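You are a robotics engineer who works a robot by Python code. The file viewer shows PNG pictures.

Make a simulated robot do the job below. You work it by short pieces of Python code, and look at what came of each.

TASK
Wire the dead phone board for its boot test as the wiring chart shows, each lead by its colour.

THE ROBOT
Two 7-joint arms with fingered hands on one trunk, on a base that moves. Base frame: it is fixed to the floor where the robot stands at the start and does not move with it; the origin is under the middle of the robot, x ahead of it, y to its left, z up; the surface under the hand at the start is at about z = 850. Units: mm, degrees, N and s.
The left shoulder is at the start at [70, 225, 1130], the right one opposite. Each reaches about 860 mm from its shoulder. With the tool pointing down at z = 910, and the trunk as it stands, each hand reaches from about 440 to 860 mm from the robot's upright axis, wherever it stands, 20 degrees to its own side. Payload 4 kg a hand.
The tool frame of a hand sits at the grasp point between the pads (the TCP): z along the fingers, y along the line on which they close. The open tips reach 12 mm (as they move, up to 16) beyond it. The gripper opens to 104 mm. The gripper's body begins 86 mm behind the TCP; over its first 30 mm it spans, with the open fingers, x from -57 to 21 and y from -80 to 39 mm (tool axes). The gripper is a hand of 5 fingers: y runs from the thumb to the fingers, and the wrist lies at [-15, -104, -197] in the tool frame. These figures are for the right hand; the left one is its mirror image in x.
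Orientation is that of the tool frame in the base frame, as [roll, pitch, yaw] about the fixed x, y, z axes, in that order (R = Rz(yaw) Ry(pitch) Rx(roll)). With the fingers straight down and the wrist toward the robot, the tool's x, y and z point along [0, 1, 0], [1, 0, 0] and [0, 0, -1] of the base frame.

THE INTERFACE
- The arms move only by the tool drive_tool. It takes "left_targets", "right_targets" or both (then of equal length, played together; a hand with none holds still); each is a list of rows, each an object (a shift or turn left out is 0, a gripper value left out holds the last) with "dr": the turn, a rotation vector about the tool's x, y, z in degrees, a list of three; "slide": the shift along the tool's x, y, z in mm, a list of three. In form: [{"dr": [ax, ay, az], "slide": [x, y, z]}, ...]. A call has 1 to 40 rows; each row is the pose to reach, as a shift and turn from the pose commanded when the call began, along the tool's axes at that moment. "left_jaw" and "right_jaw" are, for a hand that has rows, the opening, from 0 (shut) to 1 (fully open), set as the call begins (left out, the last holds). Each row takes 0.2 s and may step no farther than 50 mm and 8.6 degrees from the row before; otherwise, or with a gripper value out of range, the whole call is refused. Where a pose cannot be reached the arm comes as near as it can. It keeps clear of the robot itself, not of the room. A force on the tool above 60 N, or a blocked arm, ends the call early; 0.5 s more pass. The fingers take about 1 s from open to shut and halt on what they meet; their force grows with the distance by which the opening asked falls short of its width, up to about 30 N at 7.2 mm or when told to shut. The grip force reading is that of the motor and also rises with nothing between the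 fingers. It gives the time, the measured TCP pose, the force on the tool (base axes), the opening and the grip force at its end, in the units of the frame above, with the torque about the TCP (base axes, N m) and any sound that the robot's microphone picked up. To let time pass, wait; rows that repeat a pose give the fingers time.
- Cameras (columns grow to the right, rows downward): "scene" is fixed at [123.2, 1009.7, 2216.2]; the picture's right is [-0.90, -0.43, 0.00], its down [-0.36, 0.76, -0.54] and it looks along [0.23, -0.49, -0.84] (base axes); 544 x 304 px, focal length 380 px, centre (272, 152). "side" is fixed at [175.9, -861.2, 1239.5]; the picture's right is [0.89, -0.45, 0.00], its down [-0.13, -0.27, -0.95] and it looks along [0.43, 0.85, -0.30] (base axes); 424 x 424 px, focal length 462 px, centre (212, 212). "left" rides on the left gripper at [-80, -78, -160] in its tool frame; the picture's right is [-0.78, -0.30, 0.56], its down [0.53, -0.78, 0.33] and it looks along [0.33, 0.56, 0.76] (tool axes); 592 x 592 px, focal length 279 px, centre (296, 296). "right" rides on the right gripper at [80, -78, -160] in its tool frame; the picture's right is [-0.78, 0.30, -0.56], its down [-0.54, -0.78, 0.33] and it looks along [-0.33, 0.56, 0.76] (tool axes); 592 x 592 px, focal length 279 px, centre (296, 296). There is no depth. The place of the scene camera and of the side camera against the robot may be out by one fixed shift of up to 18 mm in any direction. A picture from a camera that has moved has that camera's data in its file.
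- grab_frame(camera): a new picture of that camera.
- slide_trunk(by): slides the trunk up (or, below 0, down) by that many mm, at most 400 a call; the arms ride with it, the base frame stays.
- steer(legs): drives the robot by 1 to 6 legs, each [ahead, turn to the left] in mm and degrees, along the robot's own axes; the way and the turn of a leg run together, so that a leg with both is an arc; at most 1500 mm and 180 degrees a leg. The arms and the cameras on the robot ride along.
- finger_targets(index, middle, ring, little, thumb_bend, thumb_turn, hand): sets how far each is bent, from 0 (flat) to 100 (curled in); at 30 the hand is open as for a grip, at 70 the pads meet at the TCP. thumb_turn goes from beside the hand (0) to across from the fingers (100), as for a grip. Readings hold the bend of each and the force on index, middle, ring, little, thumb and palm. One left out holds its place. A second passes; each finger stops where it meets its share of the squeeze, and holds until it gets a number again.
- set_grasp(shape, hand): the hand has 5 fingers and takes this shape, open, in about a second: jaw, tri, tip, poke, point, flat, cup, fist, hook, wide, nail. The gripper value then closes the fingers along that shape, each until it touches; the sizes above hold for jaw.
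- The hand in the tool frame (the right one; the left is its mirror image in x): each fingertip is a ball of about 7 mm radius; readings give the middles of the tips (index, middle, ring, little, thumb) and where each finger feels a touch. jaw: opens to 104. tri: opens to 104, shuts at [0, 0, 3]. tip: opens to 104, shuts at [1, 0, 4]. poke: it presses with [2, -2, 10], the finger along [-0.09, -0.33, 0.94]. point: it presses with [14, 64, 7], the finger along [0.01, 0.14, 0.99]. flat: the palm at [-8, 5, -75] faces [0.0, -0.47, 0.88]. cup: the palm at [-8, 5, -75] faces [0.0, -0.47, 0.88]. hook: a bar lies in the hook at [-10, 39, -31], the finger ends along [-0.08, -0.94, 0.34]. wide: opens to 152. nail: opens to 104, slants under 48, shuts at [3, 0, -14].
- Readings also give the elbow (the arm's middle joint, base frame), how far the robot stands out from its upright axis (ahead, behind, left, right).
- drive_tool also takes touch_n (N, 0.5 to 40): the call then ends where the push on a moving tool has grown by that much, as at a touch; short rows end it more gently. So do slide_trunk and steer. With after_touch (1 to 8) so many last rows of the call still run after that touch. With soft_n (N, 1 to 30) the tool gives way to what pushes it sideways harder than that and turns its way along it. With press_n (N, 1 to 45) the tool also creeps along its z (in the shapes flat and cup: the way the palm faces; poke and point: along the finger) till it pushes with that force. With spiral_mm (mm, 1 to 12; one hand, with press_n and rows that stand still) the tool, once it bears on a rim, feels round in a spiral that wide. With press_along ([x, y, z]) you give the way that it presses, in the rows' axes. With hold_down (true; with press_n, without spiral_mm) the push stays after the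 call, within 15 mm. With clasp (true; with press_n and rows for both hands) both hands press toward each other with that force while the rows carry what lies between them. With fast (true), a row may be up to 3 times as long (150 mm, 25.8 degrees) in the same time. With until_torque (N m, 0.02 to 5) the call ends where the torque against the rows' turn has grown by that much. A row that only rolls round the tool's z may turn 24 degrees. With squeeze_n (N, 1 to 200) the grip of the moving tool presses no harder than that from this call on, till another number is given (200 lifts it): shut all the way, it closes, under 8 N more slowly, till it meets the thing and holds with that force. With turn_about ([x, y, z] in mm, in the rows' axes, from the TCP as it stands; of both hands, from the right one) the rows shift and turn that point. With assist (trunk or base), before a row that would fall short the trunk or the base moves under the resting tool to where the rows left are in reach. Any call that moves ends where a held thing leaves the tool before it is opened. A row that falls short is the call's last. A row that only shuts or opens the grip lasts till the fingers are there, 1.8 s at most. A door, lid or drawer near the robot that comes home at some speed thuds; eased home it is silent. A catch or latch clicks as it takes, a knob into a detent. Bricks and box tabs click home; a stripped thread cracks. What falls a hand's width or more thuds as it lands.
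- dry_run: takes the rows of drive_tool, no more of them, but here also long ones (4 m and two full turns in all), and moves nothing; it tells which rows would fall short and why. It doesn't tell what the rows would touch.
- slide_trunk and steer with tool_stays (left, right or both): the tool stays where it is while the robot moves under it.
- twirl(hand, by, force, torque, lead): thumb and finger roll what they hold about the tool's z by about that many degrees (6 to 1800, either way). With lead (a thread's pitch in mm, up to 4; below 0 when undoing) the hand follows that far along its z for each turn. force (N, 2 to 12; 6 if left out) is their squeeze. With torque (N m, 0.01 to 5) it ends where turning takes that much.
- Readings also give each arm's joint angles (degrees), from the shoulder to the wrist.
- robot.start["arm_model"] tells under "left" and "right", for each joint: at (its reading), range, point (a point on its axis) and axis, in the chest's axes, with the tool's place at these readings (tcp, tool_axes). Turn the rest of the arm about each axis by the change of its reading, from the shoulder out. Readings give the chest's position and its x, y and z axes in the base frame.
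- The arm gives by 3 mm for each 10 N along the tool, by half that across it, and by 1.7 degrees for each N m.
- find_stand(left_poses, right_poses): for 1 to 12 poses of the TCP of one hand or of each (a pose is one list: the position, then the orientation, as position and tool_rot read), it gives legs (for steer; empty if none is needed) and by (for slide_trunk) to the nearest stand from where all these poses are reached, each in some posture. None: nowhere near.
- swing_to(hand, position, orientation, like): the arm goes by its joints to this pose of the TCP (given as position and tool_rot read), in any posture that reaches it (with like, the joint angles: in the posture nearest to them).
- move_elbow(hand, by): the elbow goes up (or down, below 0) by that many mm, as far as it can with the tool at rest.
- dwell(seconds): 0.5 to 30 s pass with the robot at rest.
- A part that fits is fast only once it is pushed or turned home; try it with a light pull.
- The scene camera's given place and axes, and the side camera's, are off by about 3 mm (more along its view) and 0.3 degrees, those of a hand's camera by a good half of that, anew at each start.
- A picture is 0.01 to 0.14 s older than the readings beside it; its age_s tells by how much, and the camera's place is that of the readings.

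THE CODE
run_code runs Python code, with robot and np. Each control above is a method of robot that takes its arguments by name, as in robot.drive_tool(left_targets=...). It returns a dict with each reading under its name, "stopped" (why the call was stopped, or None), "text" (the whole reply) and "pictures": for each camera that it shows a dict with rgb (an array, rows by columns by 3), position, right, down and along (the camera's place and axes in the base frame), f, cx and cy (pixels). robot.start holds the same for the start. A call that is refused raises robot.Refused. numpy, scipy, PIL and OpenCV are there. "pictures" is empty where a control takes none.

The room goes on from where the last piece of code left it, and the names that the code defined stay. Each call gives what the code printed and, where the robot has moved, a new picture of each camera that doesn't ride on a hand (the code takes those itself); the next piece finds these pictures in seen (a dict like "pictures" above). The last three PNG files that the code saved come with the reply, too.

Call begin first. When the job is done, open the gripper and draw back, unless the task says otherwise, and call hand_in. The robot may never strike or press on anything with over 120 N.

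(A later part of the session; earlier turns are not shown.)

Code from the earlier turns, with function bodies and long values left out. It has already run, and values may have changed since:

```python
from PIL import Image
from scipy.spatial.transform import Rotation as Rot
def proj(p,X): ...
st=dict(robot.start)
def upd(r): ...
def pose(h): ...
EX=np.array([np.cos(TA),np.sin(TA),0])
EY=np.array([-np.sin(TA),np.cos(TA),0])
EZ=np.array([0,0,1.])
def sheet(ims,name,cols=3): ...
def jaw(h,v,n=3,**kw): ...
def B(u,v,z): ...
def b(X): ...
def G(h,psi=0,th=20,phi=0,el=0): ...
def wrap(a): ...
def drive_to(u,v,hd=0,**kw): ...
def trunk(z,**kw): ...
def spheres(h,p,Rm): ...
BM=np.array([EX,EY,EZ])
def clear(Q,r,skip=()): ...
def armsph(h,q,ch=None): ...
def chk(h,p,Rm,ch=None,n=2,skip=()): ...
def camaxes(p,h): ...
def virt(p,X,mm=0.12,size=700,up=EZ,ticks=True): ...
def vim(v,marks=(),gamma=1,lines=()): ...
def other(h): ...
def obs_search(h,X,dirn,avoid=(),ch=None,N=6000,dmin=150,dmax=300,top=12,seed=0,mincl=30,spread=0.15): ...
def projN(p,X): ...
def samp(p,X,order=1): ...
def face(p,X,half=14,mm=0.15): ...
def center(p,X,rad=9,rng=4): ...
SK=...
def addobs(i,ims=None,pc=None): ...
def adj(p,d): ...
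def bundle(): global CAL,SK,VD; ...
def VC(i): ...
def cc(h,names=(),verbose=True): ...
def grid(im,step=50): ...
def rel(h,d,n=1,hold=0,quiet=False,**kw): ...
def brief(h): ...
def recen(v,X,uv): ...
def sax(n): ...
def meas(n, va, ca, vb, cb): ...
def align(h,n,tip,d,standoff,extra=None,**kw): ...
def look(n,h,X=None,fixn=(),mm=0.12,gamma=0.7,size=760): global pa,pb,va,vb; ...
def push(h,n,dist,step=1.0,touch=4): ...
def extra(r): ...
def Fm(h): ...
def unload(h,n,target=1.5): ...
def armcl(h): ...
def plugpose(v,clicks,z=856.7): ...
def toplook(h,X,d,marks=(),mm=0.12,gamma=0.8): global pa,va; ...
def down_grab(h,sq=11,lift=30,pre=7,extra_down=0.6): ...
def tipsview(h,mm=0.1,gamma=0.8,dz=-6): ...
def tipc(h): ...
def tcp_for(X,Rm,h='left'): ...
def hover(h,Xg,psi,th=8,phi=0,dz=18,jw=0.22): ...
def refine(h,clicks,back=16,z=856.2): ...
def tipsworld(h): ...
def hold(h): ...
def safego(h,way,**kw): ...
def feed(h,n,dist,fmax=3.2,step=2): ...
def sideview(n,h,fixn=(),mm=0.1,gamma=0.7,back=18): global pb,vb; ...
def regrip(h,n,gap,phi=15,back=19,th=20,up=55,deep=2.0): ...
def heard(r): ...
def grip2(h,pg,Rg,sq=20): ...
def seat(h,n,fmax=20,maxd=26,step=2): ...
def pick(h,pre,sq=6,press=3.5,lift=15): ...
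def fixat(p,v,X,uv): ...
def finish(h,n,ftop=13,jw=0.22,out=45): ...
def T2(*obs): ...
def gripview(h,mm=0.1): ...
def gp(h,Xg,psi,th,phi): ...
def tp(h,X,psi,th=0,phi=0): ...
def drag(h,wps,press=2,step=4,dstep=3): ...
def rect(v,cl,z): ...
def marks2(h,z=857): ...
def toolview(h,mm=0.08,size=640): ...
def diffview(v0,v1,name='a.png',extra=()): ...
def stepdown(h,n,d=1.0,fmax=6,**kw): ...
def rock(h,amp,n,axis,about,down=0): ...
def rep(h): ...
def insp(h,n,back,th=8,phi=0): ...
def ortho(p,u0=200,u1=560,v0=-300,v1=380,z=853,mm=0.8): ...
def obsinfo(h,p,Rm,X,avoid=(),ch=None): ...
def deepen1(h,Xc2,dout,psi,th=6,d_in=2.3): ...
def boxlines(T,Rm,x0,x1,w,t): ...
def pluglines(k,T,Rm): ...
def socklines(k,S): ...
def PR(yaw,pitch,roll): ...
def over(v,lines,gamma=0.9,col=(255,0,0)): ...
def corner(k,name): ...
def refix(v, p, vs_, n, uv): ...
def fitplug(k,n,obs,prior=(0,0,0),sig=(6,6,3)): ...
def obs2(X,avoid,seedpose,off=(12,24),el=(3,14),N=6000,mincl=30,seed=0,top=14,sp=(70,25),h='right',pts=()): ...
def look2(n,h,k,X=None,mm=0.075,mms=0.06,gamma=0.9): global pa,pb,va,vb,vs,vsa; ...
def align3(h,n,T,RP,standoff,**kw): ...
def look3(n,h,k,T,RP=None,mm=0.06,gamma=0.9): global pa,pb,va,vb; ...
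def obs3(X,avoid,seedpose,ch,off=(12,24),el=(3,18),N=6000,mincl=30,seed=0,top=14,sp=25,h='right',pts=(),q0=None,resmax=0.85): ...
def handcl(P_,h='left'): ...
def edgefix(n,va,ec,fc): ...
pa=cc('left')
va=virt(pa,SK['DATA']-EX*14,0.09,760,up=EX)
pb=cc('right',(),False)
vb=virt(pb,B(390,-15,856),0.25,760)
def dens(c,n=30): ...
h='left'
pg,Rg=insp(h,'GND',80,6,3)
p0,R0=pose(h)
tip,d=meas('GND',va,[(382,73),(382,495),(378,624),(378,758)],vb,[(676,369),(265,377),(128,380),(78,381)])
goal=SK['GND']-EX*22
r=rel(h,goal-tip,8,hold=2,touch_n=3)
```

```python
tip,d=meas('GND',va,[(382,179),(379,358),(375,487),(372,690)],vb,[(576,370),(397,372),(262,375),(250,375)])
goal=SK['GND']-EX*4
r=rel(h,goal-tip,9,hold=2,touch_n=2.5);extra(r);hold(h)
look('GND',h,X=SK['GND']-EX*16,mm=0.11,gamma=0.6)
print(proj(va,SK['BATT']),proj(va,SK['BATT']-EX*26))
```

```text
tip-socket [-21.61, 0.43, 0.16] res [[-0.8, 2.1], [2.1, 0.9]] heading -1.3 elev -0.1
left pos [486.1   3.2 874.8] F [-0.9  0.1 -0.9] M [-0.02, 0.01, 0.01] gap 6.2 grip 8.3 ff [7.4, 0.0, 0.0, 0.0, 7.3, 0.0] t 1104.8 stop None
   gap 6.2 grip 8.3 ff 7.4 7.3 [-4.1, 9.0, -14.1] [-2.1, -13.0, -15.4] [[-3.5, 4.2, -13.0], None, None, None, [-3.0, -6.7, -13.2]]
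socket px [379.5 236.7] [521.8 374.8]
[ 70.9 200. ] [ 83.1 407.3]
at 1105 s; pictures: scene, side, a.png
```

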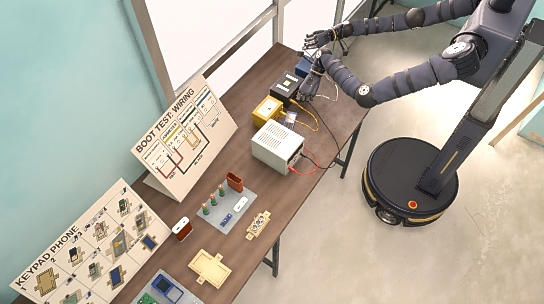

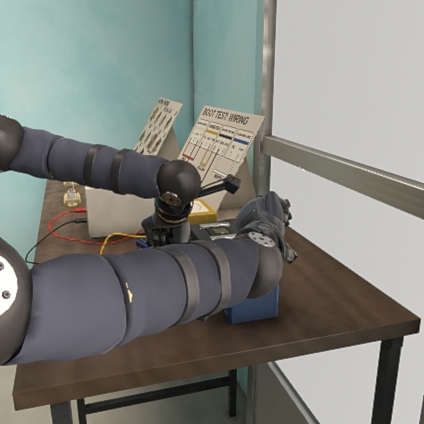

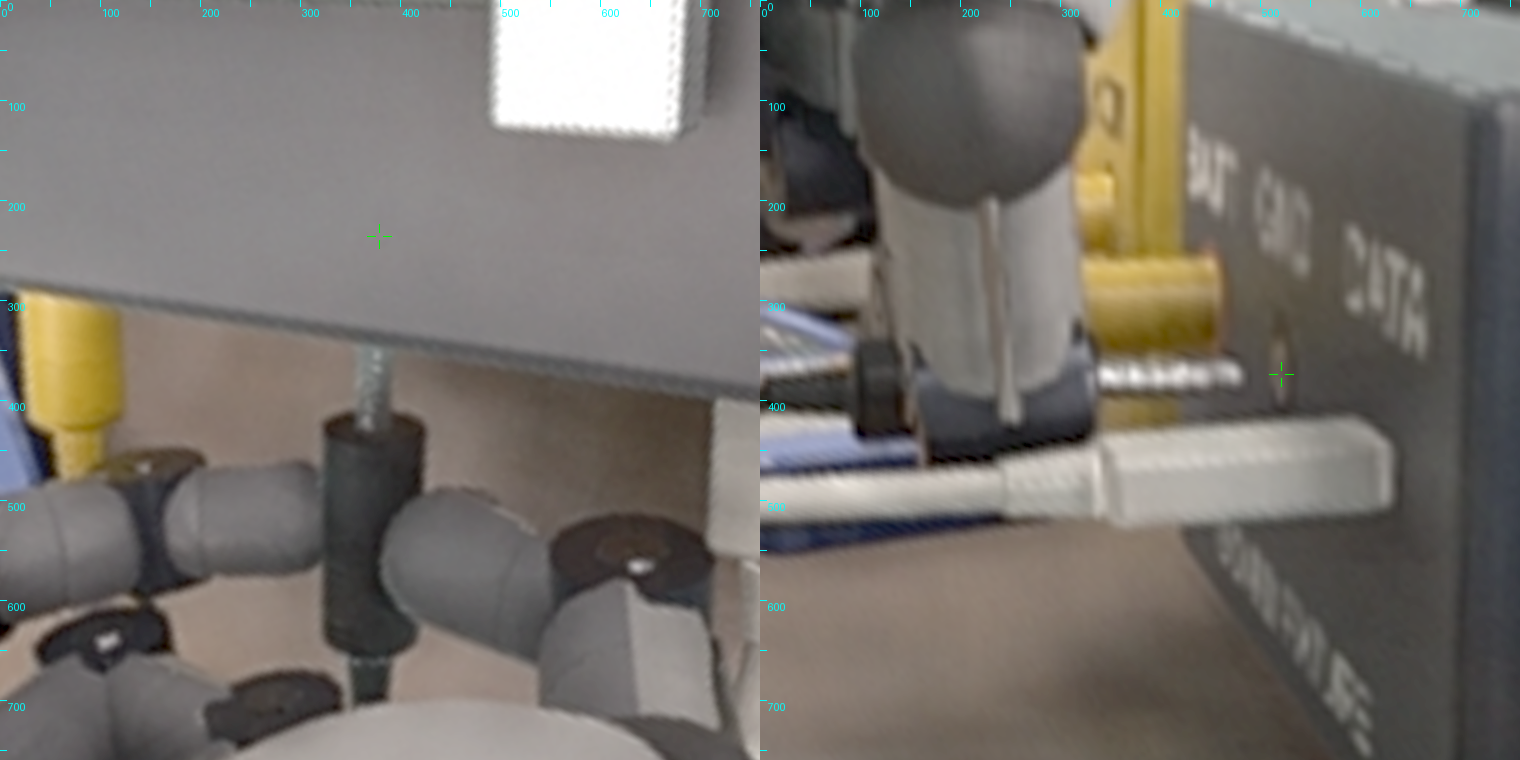

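```python
rel(h,B(0,0.3,0.4)-B(0,0,0),1,hold=1,quiet=True)
feed(h,'GND',12,fmax=3,step=2)
look('GND',h,X=SK['GND']-EX*16,mm=0.11,gamma=0.6)
print(st['left_touch'])
```

```text
[ 3.1  1.2 -0.5] F [-0.1 -0.3 -0.1] ff [7.4, 0.0, 0.0, 0.0, 7.4, 0.0] 6.2 
   [6.6 1.6 0.1] F [-0.5  0.2  0.2] ff [7.5, 0.0, 0.1, 0.0, 7.6, 0.0] 6.2 
   [ 6.9  1.  -0.2] F [-0.   0.1 -0. ] ff [7.5, 0.0, 0.0, 0.0, 7.4, 0.1] 6.2 
   [ 8.6 -0.3  0.5] F [-0.   0.7  0.6] ff [7.6, 0.0, 0.0, 0.0, 7.9, 0.0] 6.1 
   [12.7  0.5 -0.4] F [-1.9  0.3  0.1] ff [7.5, 0.0, 0.0, 0.0, 7.4, 0.0] 6.1 
   [13.2  1.7 -0.2] F [-4.   0.2 -0.5] ff [7.5, 0.0, 0.1, 0.0, 7.3, 0.1] 6.1 
socket px [379.5 238.7] [521.8 374.8]
[[-3.7, 4.4, -13.5], None, None, None, [-2.6, -7.0, -13.7]]
at 1112 s; pictures: scene, side, a.png
```

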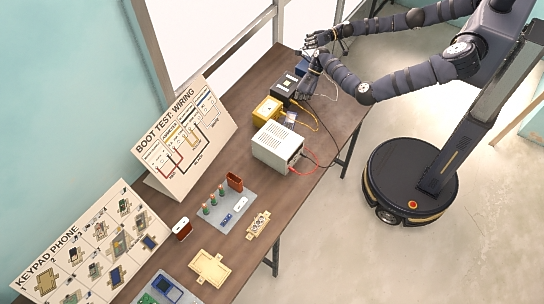

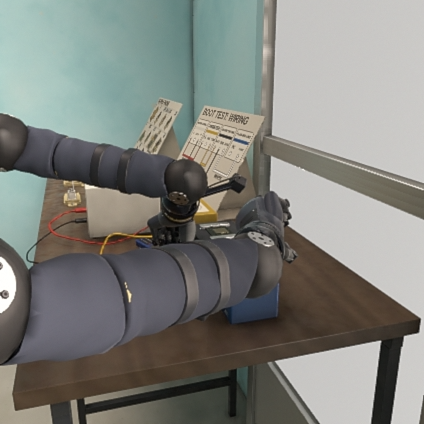

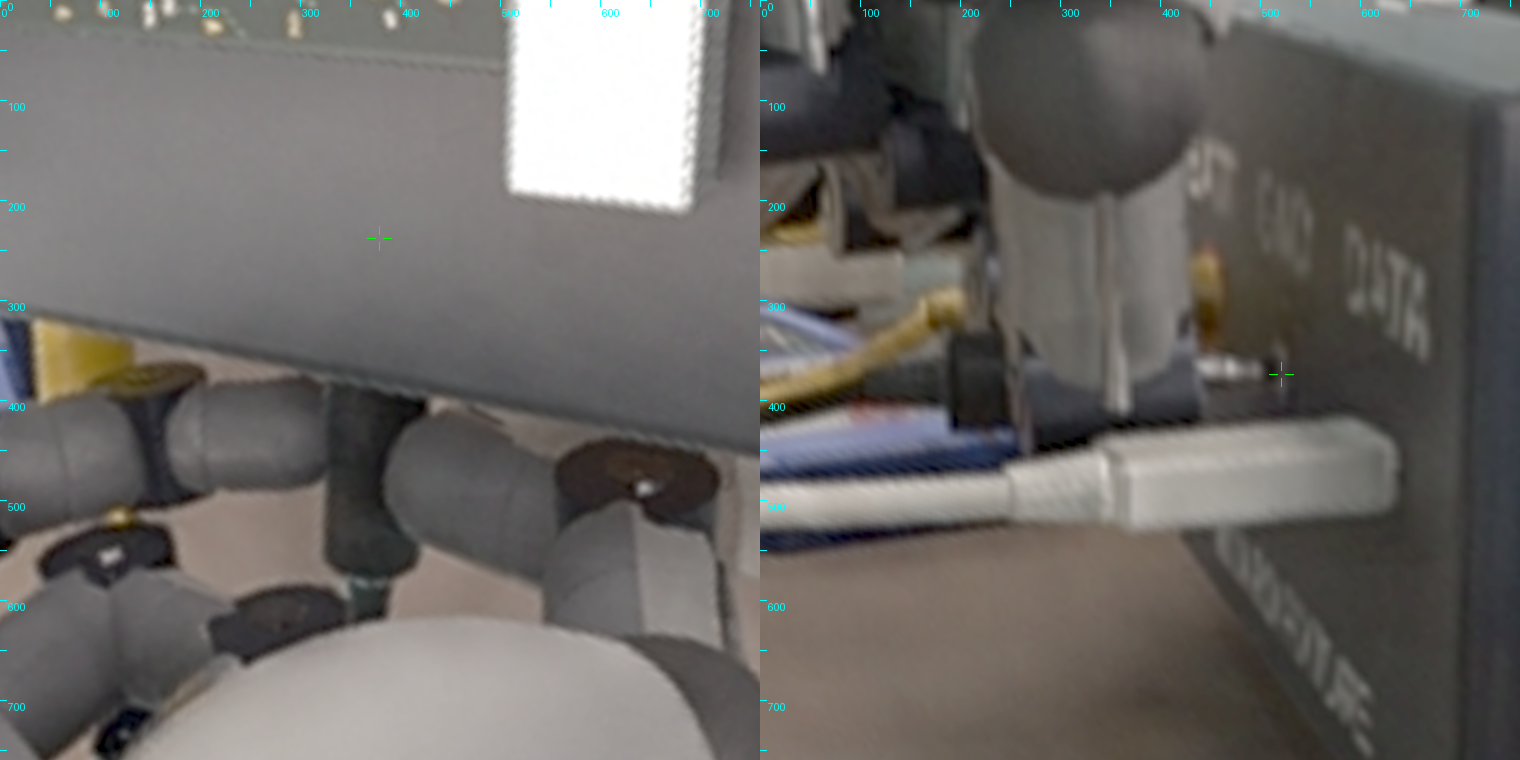

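```python
pbA,paA=pb,pa;vbA,vaA=vb,va
print(proj(va,SK['BATT']-EX*20),proj(va,SK['BATT']-EX*26),st['left_bend'],st['left_fingertips'])
r=rel(h,-EX*1.8,2,hold=2,quiet=True);print(Fm(h))
pb=cc('right',(),False);vb=virt(pb,SK['GND']-EX*16,0.11,760)
A=vbA['rgb'].astype(float);Bq=vb['rgb'].astype(float)
df=np.clip(128+(Bq-A)*2,0,255).astype(np.uint8)
sheet([grid(vim(vb,gamma=0.6,marks=[SK['GND'],SK['BATT']-EX*36,SK['DATA']-EX*26])),Image.fromarray(df)],'a.png')
```

```text
[ 80.4 351.5] [ 83.5 397.2] [75.0, 100.0, 100.0, 100.0, 50.0, 100.0] [[-4.1, 9.0, -14.1], [8.7, -1.7, -57.9], [25.0, -3.6, -65.1], [37.0, -4.6, -72.0], [-0.3, -11.7, -15.4]]
[-0.4  0.6  0.5]
at 1113 s; pictures: scene, side, a.png
```

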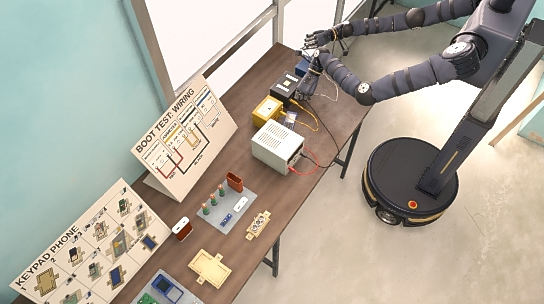

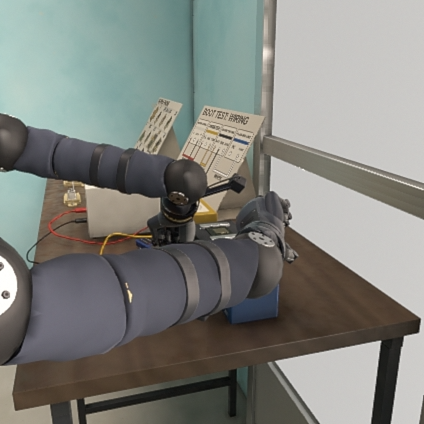

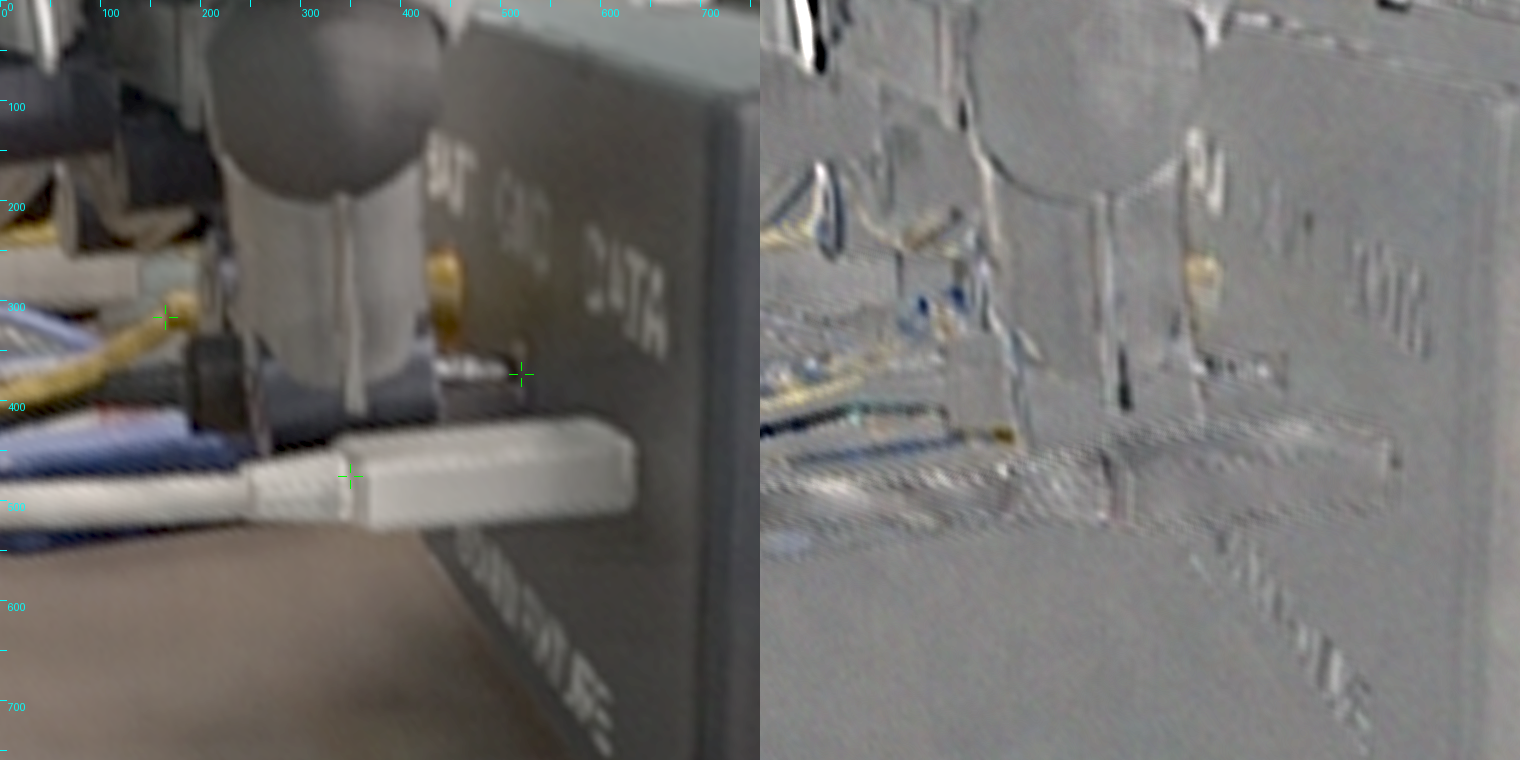

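```python
def rollabout(h,X,ax,deg,n=2,**kw):
    p0,R0_=pose(h);M=Rot.from_rotvec(np.array(ax)*np.radians(deg)).as_matrix()
    rows=[]
    for i in range(n):
        Mi=Rot.from_rotvec(np.array(ax)*np.radians(deg*(i+1)/n)).as_matrix()
        rows.append({'slide':(R0_.T@(X+Mi@(p0-X)-p0)).tolist(),'dr':(R0_.T@np.array(ax)*deg*(i+1)/n).tolist()})
    rows+=[rows[-1]]*2
    return upd(robot.drive_tool(**{h+'_targets':rows},**kw))
ims=[]
for i in range(2):
    r=rollabout(h,SK['GND'],EX,-3,2,touch_n=3)
    print(Fm(h),st['left_wrist_torque'] if 'left_wrist_torque' in st else '',st['left_finger forces'],st['left_touch'],st['left_fingertips'][0],st['left_fingertips'][4],r['stopped'])
    pb=cc('right',(),False);vb=virt(pb,SK['GND']-EX*16,0.11,760)
    ims.append(grid(vim(vb,gamma=0.6,marks=[SK['GND'],SK['BATT']-EX*36,SK['DATA']-EX*26])))
pa=cc(h);va=virt(pa,SK['GND']-EX*16,0.14,760,up=EX)
ims.append(grid(vim(va,gamma=0.6,marks=[SK['GND']-EX*36,SK['BATT']-EX*26,SK['DATA']-EX*26])))
sheet(ims,'a.png',cols=2)
```

```text
[-0.4 -0.1  0.2]  [8.1, 0.0, 0.0, 0.0, 7.5, 0.0] [[-4.3, 4.8, -13.9], None, None, None, [-2.8, -7.5, -14.0]] [-4.1, 9.0, -14.1] [-2.4, -12.2, -16.0] None
[-1. -1.  1.]  [9.1, 0.0, 0.2, 0.0, 7.6, 0.1] [[-3.7, 4.6, -13.4], None, None, None, [-3.4, -6.9, -13.7]] [-4.1, 9.0, -14.1] [-1.5, -13.0, -15.4] None
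at 1115 s; pictures: scene, side, a.png
```

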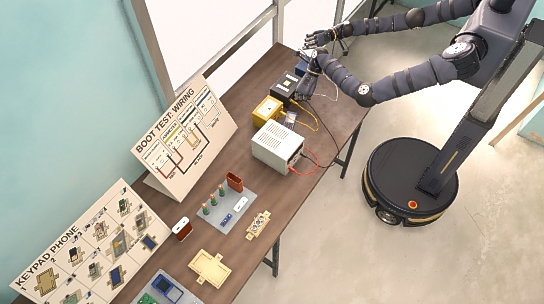

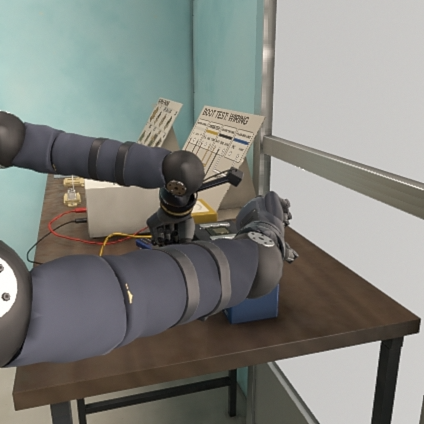

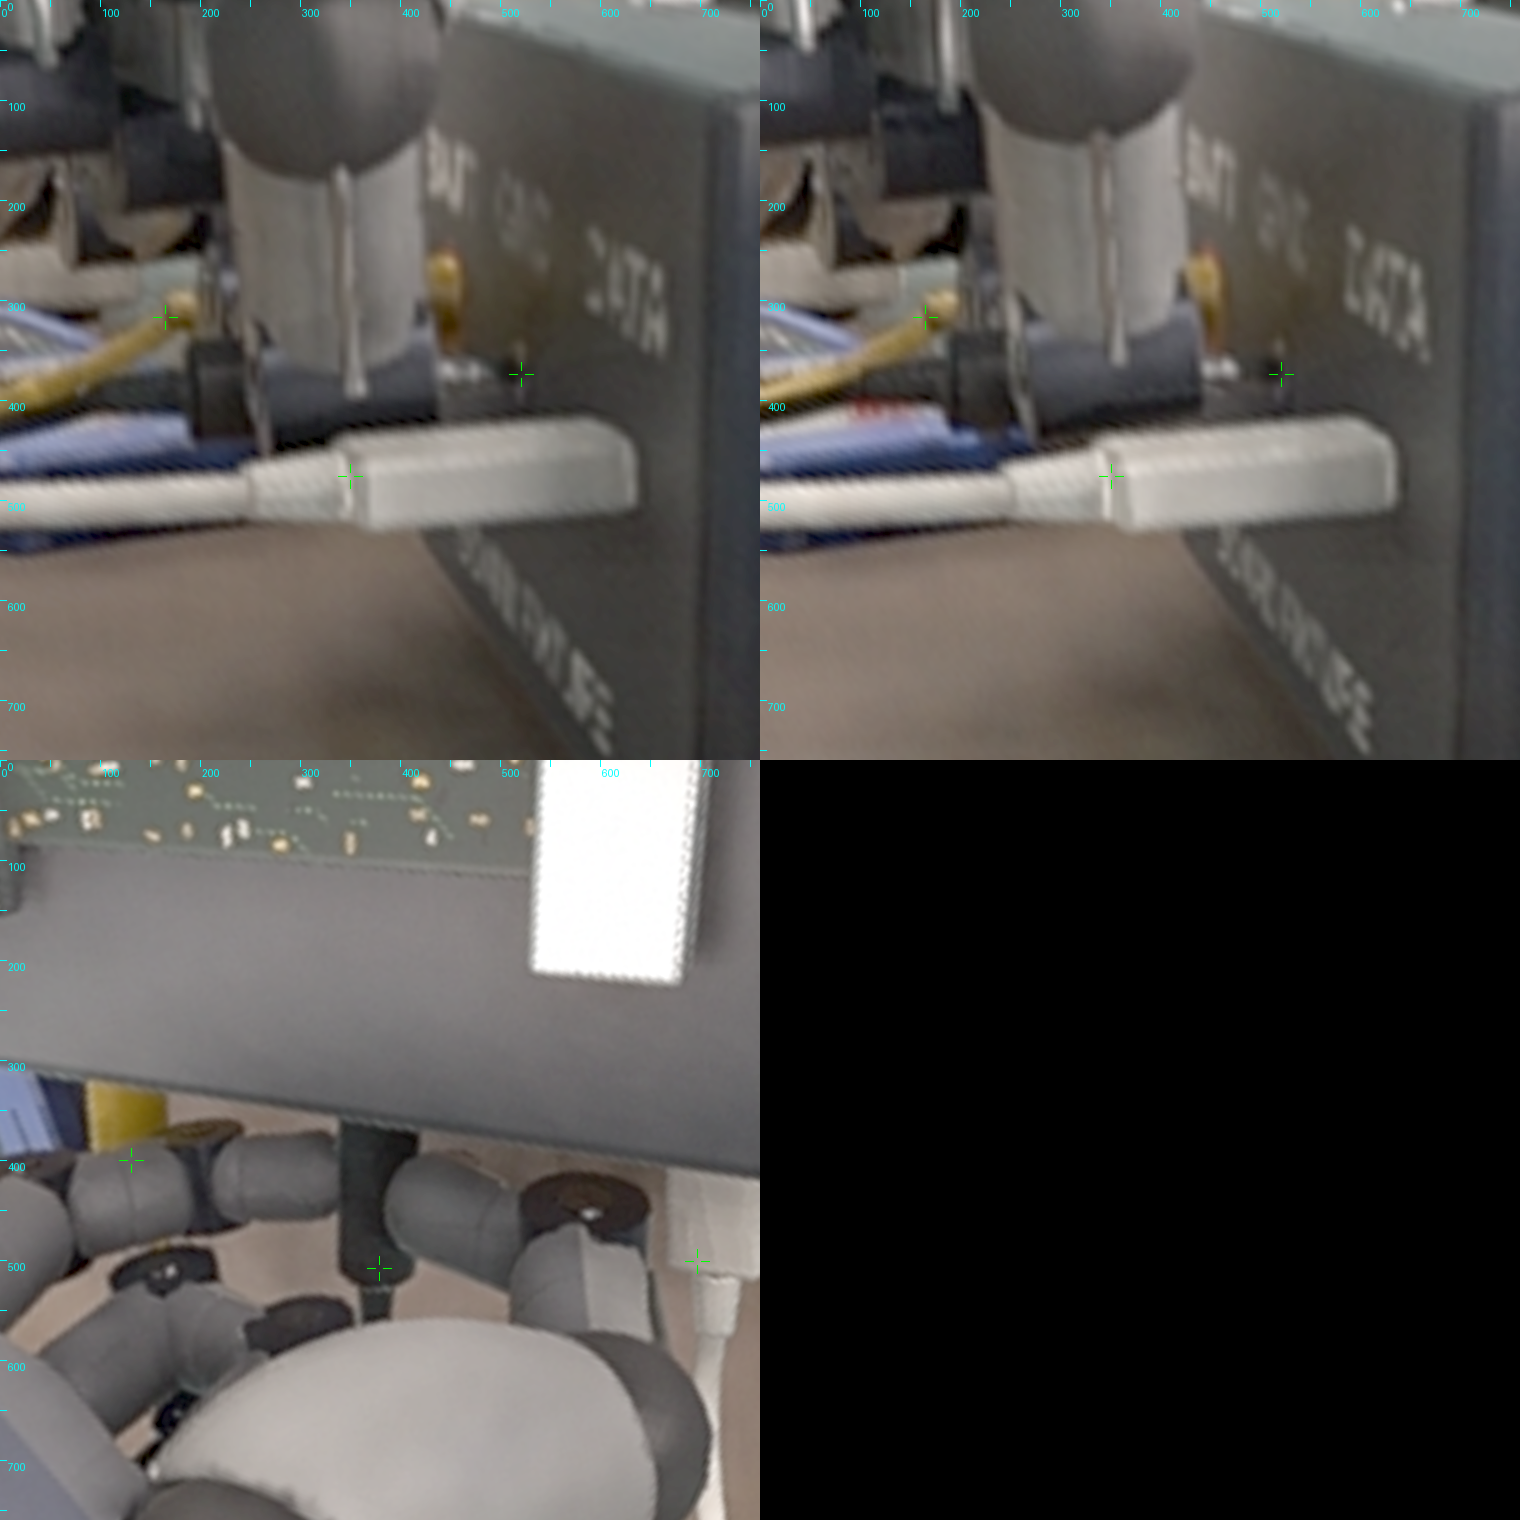

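```python
r=rollabout(h,SK['GND'],EX,4,2,touch_n=3);print(Fm(h),st['left_finger forces'])
feed(h,'GND',7.5,fmax=4.9,step=1.5)
pb=cc('right',(),False);vb=virt(pb,SK['GND']-EX*16,0.11,760)
ims=[grid(vim(vb,gamma=0.6,marks=[SK['GND'],SK['BATT']-EX*36,SK['DATA']-EX*26]))]
pa=cc(h);va=virt(pa,SK['GND']-EX*16,0.14,760,up=EX)
ims.append(grid(vim(va,gamma=0.6,marks=[SK['GND']-EX*36,SK['BATT']-EX*26,SK['DATA']-EX*26])))
sheet(ims,'a.png',cols=2)
```

```text
[-0.4  0.5  0. ] [7.4, 0.0, 0.0, 0.0, 7.9, 0.0]
   [ 0.4  0.1 -0.2] F [-3.1 -0.1  0.4] ff [7.6, 0.0, 0.1, 0.1, 7.7, 0.1] 6.1 
   [1.5 0.2 0. ] F [-5.1  0.3  0.6] ff [7.4, 0.1, 0.1, 0.1, 8.0, 0.0] 6.1
at 1118 s; pictures: scene, side, a.png
```

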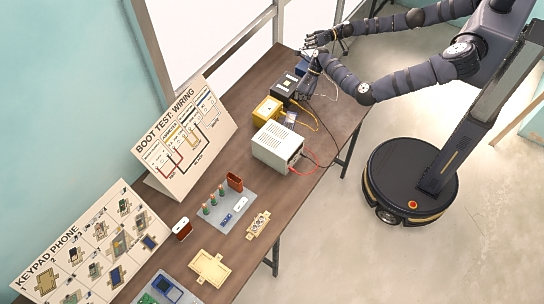

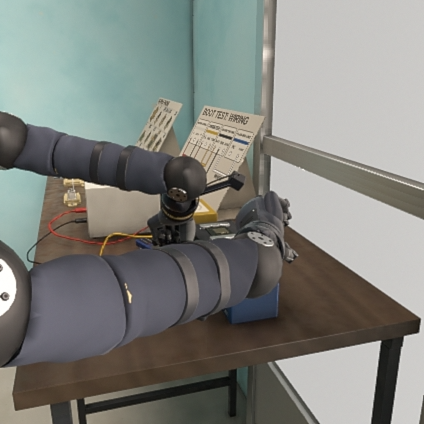

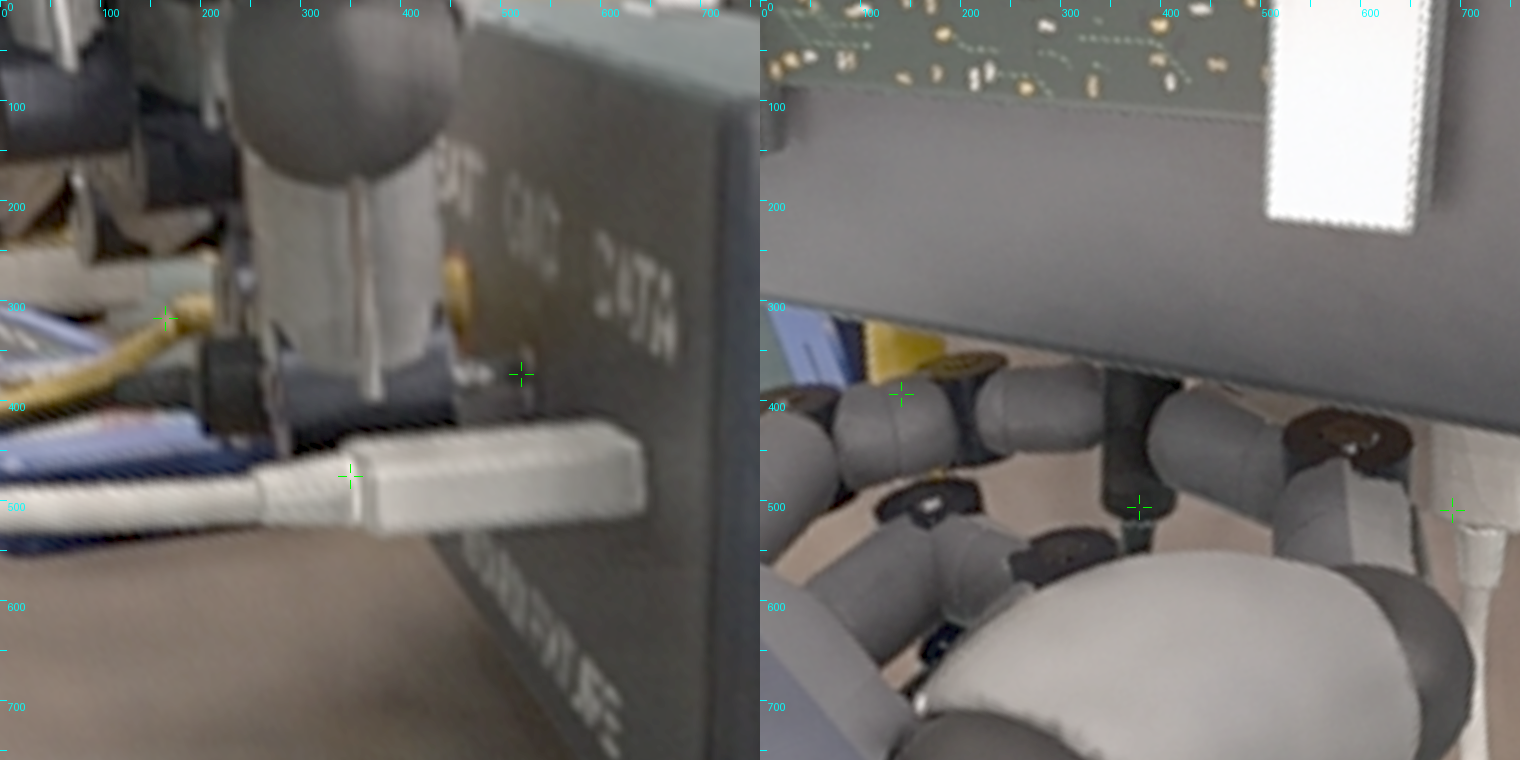

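```python
feed(h,'GND',6,fmax=6.8,step=1.2)
print(st['left_touch'])
def both():
    global pa,pb,va,vb
    pb=cc('right',(),False);vb=virt(pb,SK['GND']-EX*16,0.11,760)
    ims=[grid(vim(vb,gamma=0.6,marks=[SK['GND'],SK['BATT']-EX*36,SK['DATA']-EX*26,SK['DATA']]))]
    pa=cc('left');va=virt(pa,SK['GND']-EX*16,0.16,760,up=EX)
    ims.append(grid(vim(va,gamma=0.6,marks=[SK['GND']-EX*36,SK['BATT']-EX*26,SK['DATA']-EX*26])))
    sheet(ims,'a.png',cols=2)
both()
```

```text
[ 1.2  0.8 -0.5] F [-4.6 -0.3  0.2] ff [7.6, 0.1, 0.0, 0.0, 8.1, 0.0] 6.1 
   [ 1.9 -0.4 -0.3] F [-4.5 -0.2  0.7] ff [7.5, 0.1, 0.0, 0.0, 8.0, 0.0] 6.1 
   [ 3.5 -0.8 -0.5] F [-4.3 -0.1  0.6] ff [7.8, 0.0, 0.0, 0.0, 8.6, 0.0] 5.7 
   [ 3.6 -1.4 -0.8] F [-5.6 -0.5  0.9] ff [8.1, 0.0, 0.0, 0.0, 9.7, 0.0] 5.0 
   [ 4.2 -1.3 -0.6] F [-7.2 -0.9  1.4] ff [7.9, 0.0, 0.0, 0.1, 9.8, 0.1] 5.0 
[[-3.2, 3.9, -12.5], None, None, None, [-2.1, -7.2, -13.6]]
at 1123 s; pictures: scene, side, a.png
```

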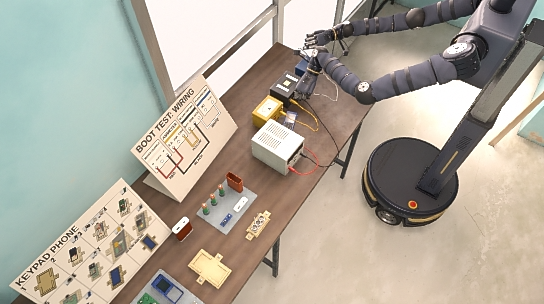

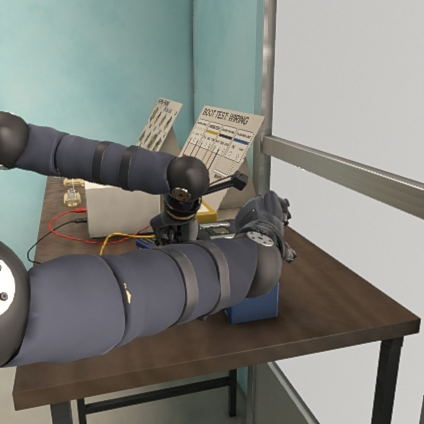

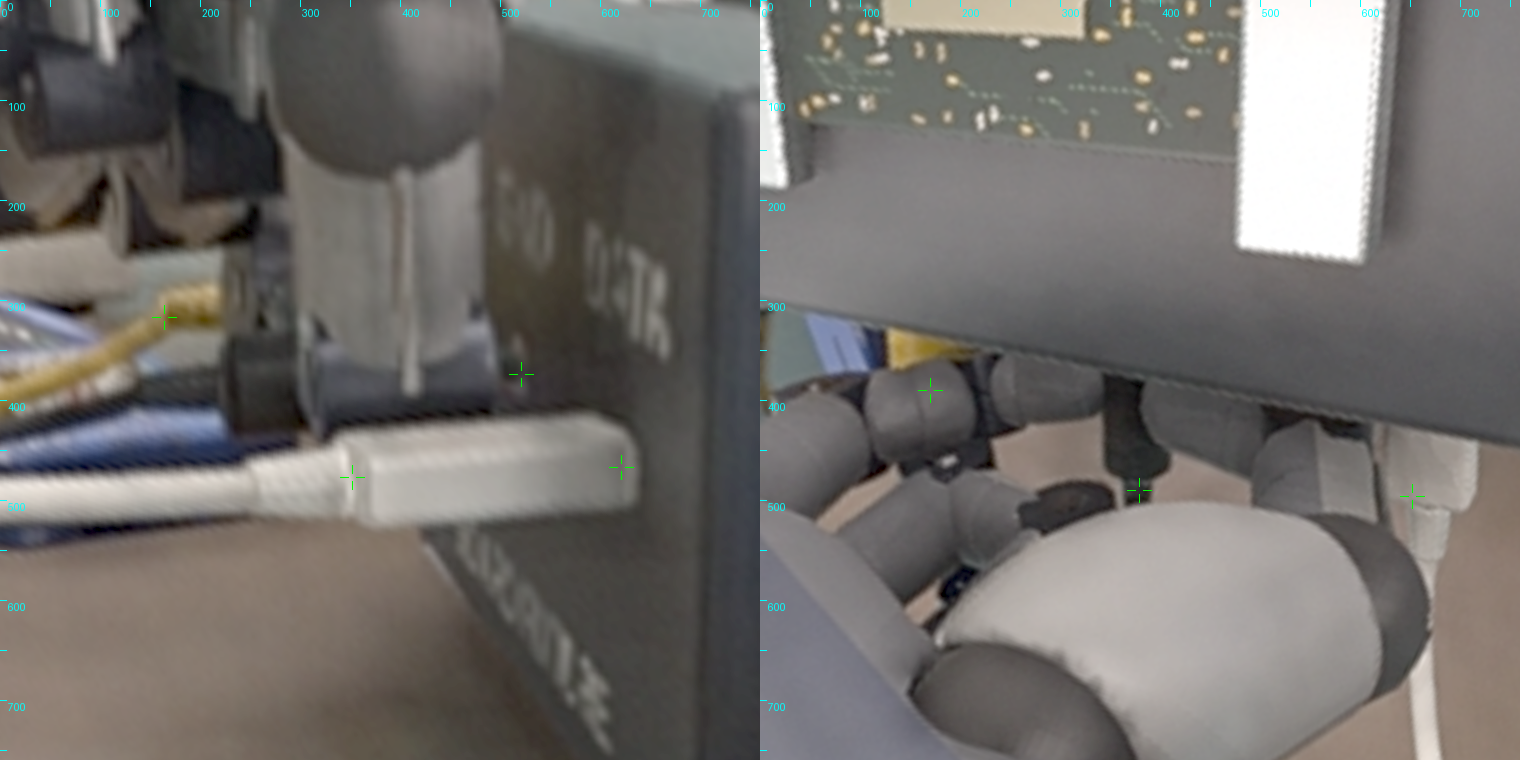

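```python
r=rel(h,-EX*3.0+EY*0.6+EZ*0.5,2,hold=2,quiet=True);print(Fm(h),st['left_finger forces'],st['left_finger_gap'])
r=jaw(h,0.0,3,squeeze_n=2);print(Fm(h),st['left_finger forces'],st['left_finger_gap'],st['left_fingertips'][0],st['left_fingertips'][4],r['stopped'])
r=jaw(h,0.125,3);print(Fm(h),st['left_finger forces'],st['left_finger_gap'],st['left_fingertips'][0],st['left_fingertips'][4],st['left_touch'],r['stopped'])
both()
```

```text
[-2.8 -1.6  0.9] [7.9, 0.1, 0.0, 0.0, 9.4, 0.0] 5.2
[-2.7 -1.3  1.1] [3.0, 0.1, 0.0, 0.1, 5.4, 0.0] 5.7 [-4.3, 8.5, -13.4] [-1.8, -13.5, -14.7] None
[-1.7 -0.1  1.6] [3.5, 0.0, 0.0, 0.0, 4.4, 0.0] 15.1 [-3.2, 12.3, -14.0] [-1.8, -16.0, -16.1] [[-0.7, 33.5, -14.9], None, None, None, [0.5, -45.6, -16.3]] None
at 1126 s; pictures: scene, side, a.png
```

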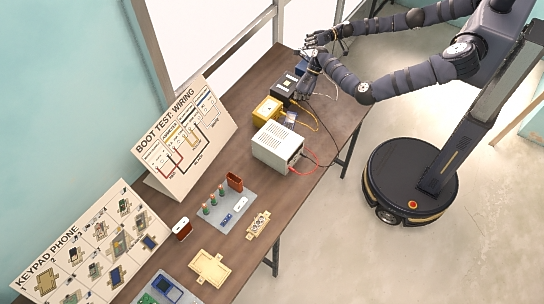

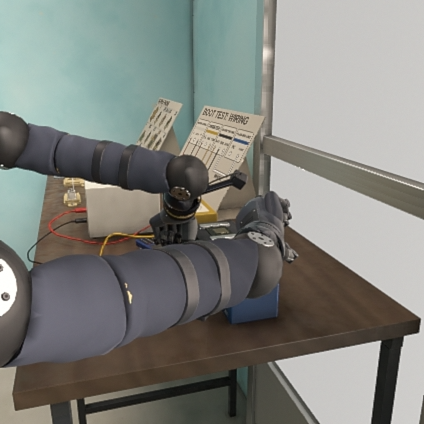

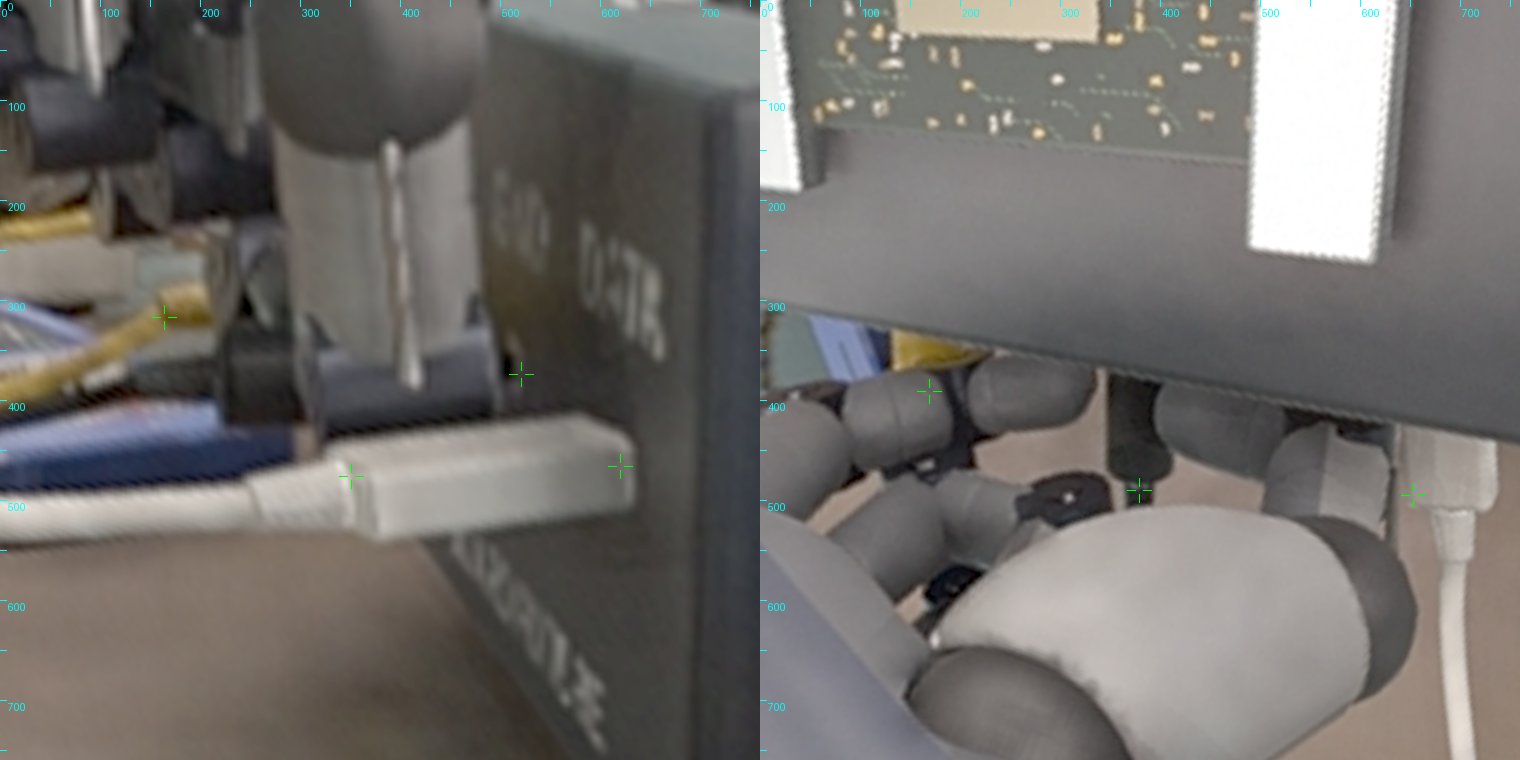

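```python
for i in range(2):
    r=rel(h,EZ*6-EX*1,2,hold=1,quiet=True);print(Fm(h),st['left_finger forces'],r['stopped'])
r=rel(h,EZ*35-EX*45,5,hold=2,touch_n=4)
pb=cc('right',(),False);vb=virt(pb,SK['GND']-EX*16,0.11,760)
ims=[grid(vim(vb,gamma=0.6,marks=[SK['GND'],SK['BATT']-EX*36,SK['DATA']-EX*26,SK['DATA']]))]
pa=cc('left');va=virt(pa,SK['GND']-EX*16,0.16,760,up=EX)
ims.append(grid(vim(va,gamma=0.6,marks=[SK[n]-EX*k for n in('GND','BATT','DATA') for k in (0,26)])))
sheet(ims,'a.png',cols=2)
```

```text
[-1.7 -0.1  1.6] [0.1, 0.1, 0.1, 0.0, 0.1, 0.0] None
[-1.7 -0.1  1.6] [0.1, 0.0, 0.1, 0.0, 0.0, 0.1] None
left pos [457.    4.7 922.1] F [-0.2  0.5 -0.6] M [-0.01, -0.01, 0.02] gap 13.1 grip 0.1 ff [0.0, 0.0, 0.1, 0.0, 0.1, 0.0] t 1131.1 stop None
at 1131 s; pictures: scene, side, a.png
```

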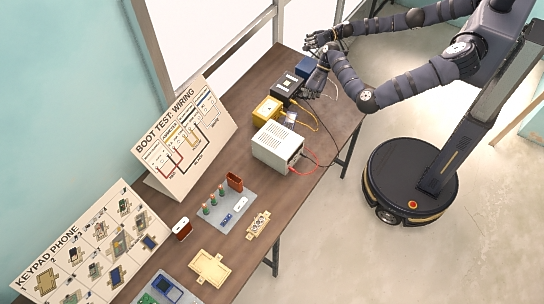

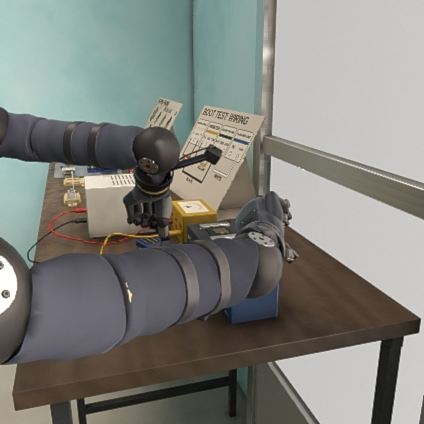

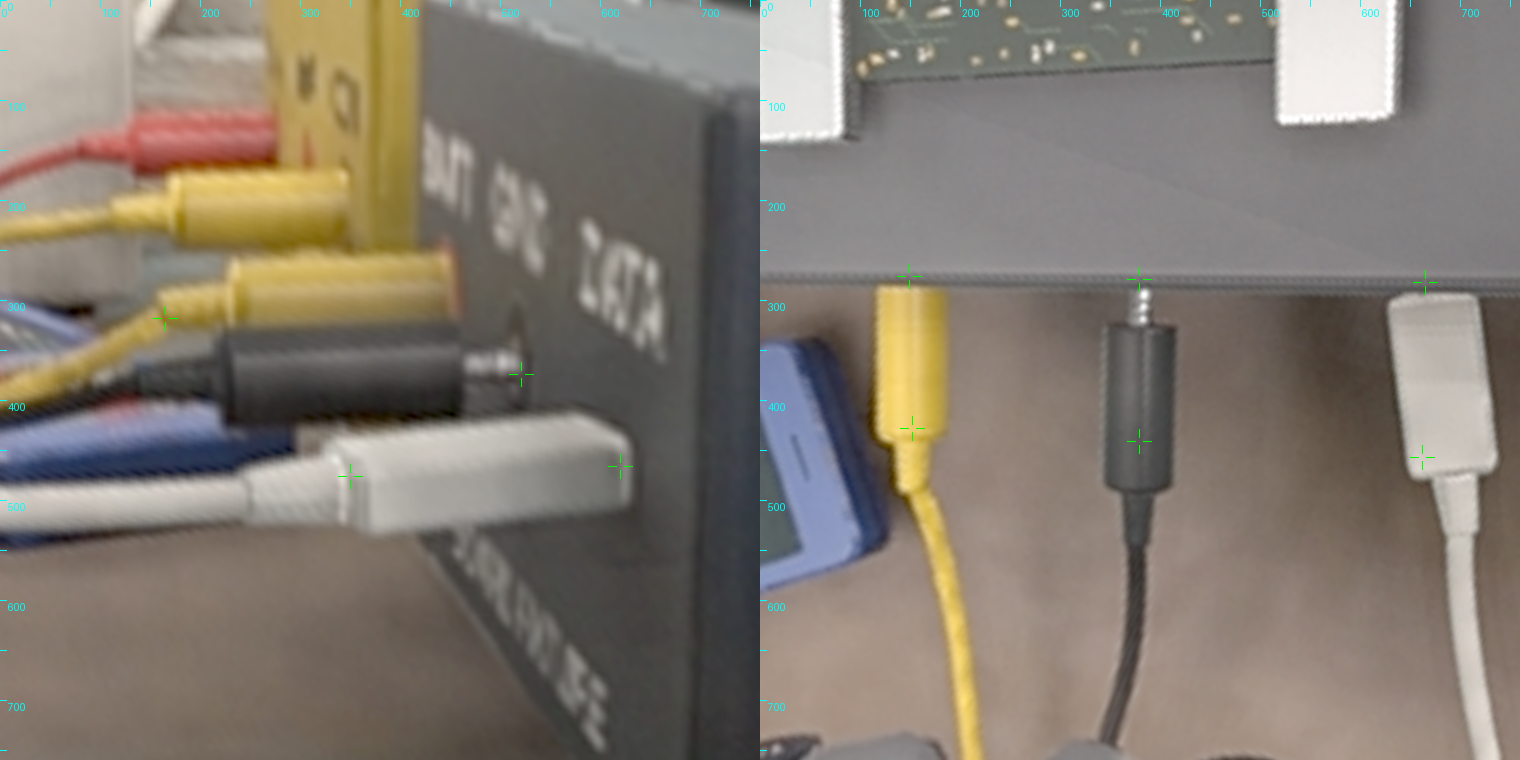

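```python
n='GND'
upd(robot.set_grasp(shape='tip',hand=h));jaw(h,0.2,3,squeeze_n=20)
Rg=G(h,0,20,5);Xg=SK[n]-EX*(6.5+19);pg=Xg-Rg@np.array([0,0,2.0])
zt=-Rg[:,2];zt=zt-EX*(zt@EX);zt/=np.linalg.norm(zt)
safego(h,[(pose(h)[0]+EZ*15,pose(h)[1]),(pg+zt*45,Rg),(pg+zt*22,Rg)],step=10,dstep=4,hold=2,quiet=True,touch_n=4);brief(h)
print(st['left_fingertips'])
both()
```

```text
armcl (146.0, 'fix', 4)
left pos [498.7   3.6 912.9] F [ 0.6 -0.7 -0.4] M [-0.04, 0.0, -0.02] gap 20.2 grip 0.1 ff [0.0, 0.0, 0.0, 0.0, 0.0, 0.0] t 1138.1 stop None
[[-0.5, 17.0, 3.6], [9.8, -3.1, -47.4], [24.9, -6.9, -55.5], [37.6, -8.7, -63.0], [1.0, -17.8, 3.4]]
at 1138 s; pictures: scene, side, a.png
```

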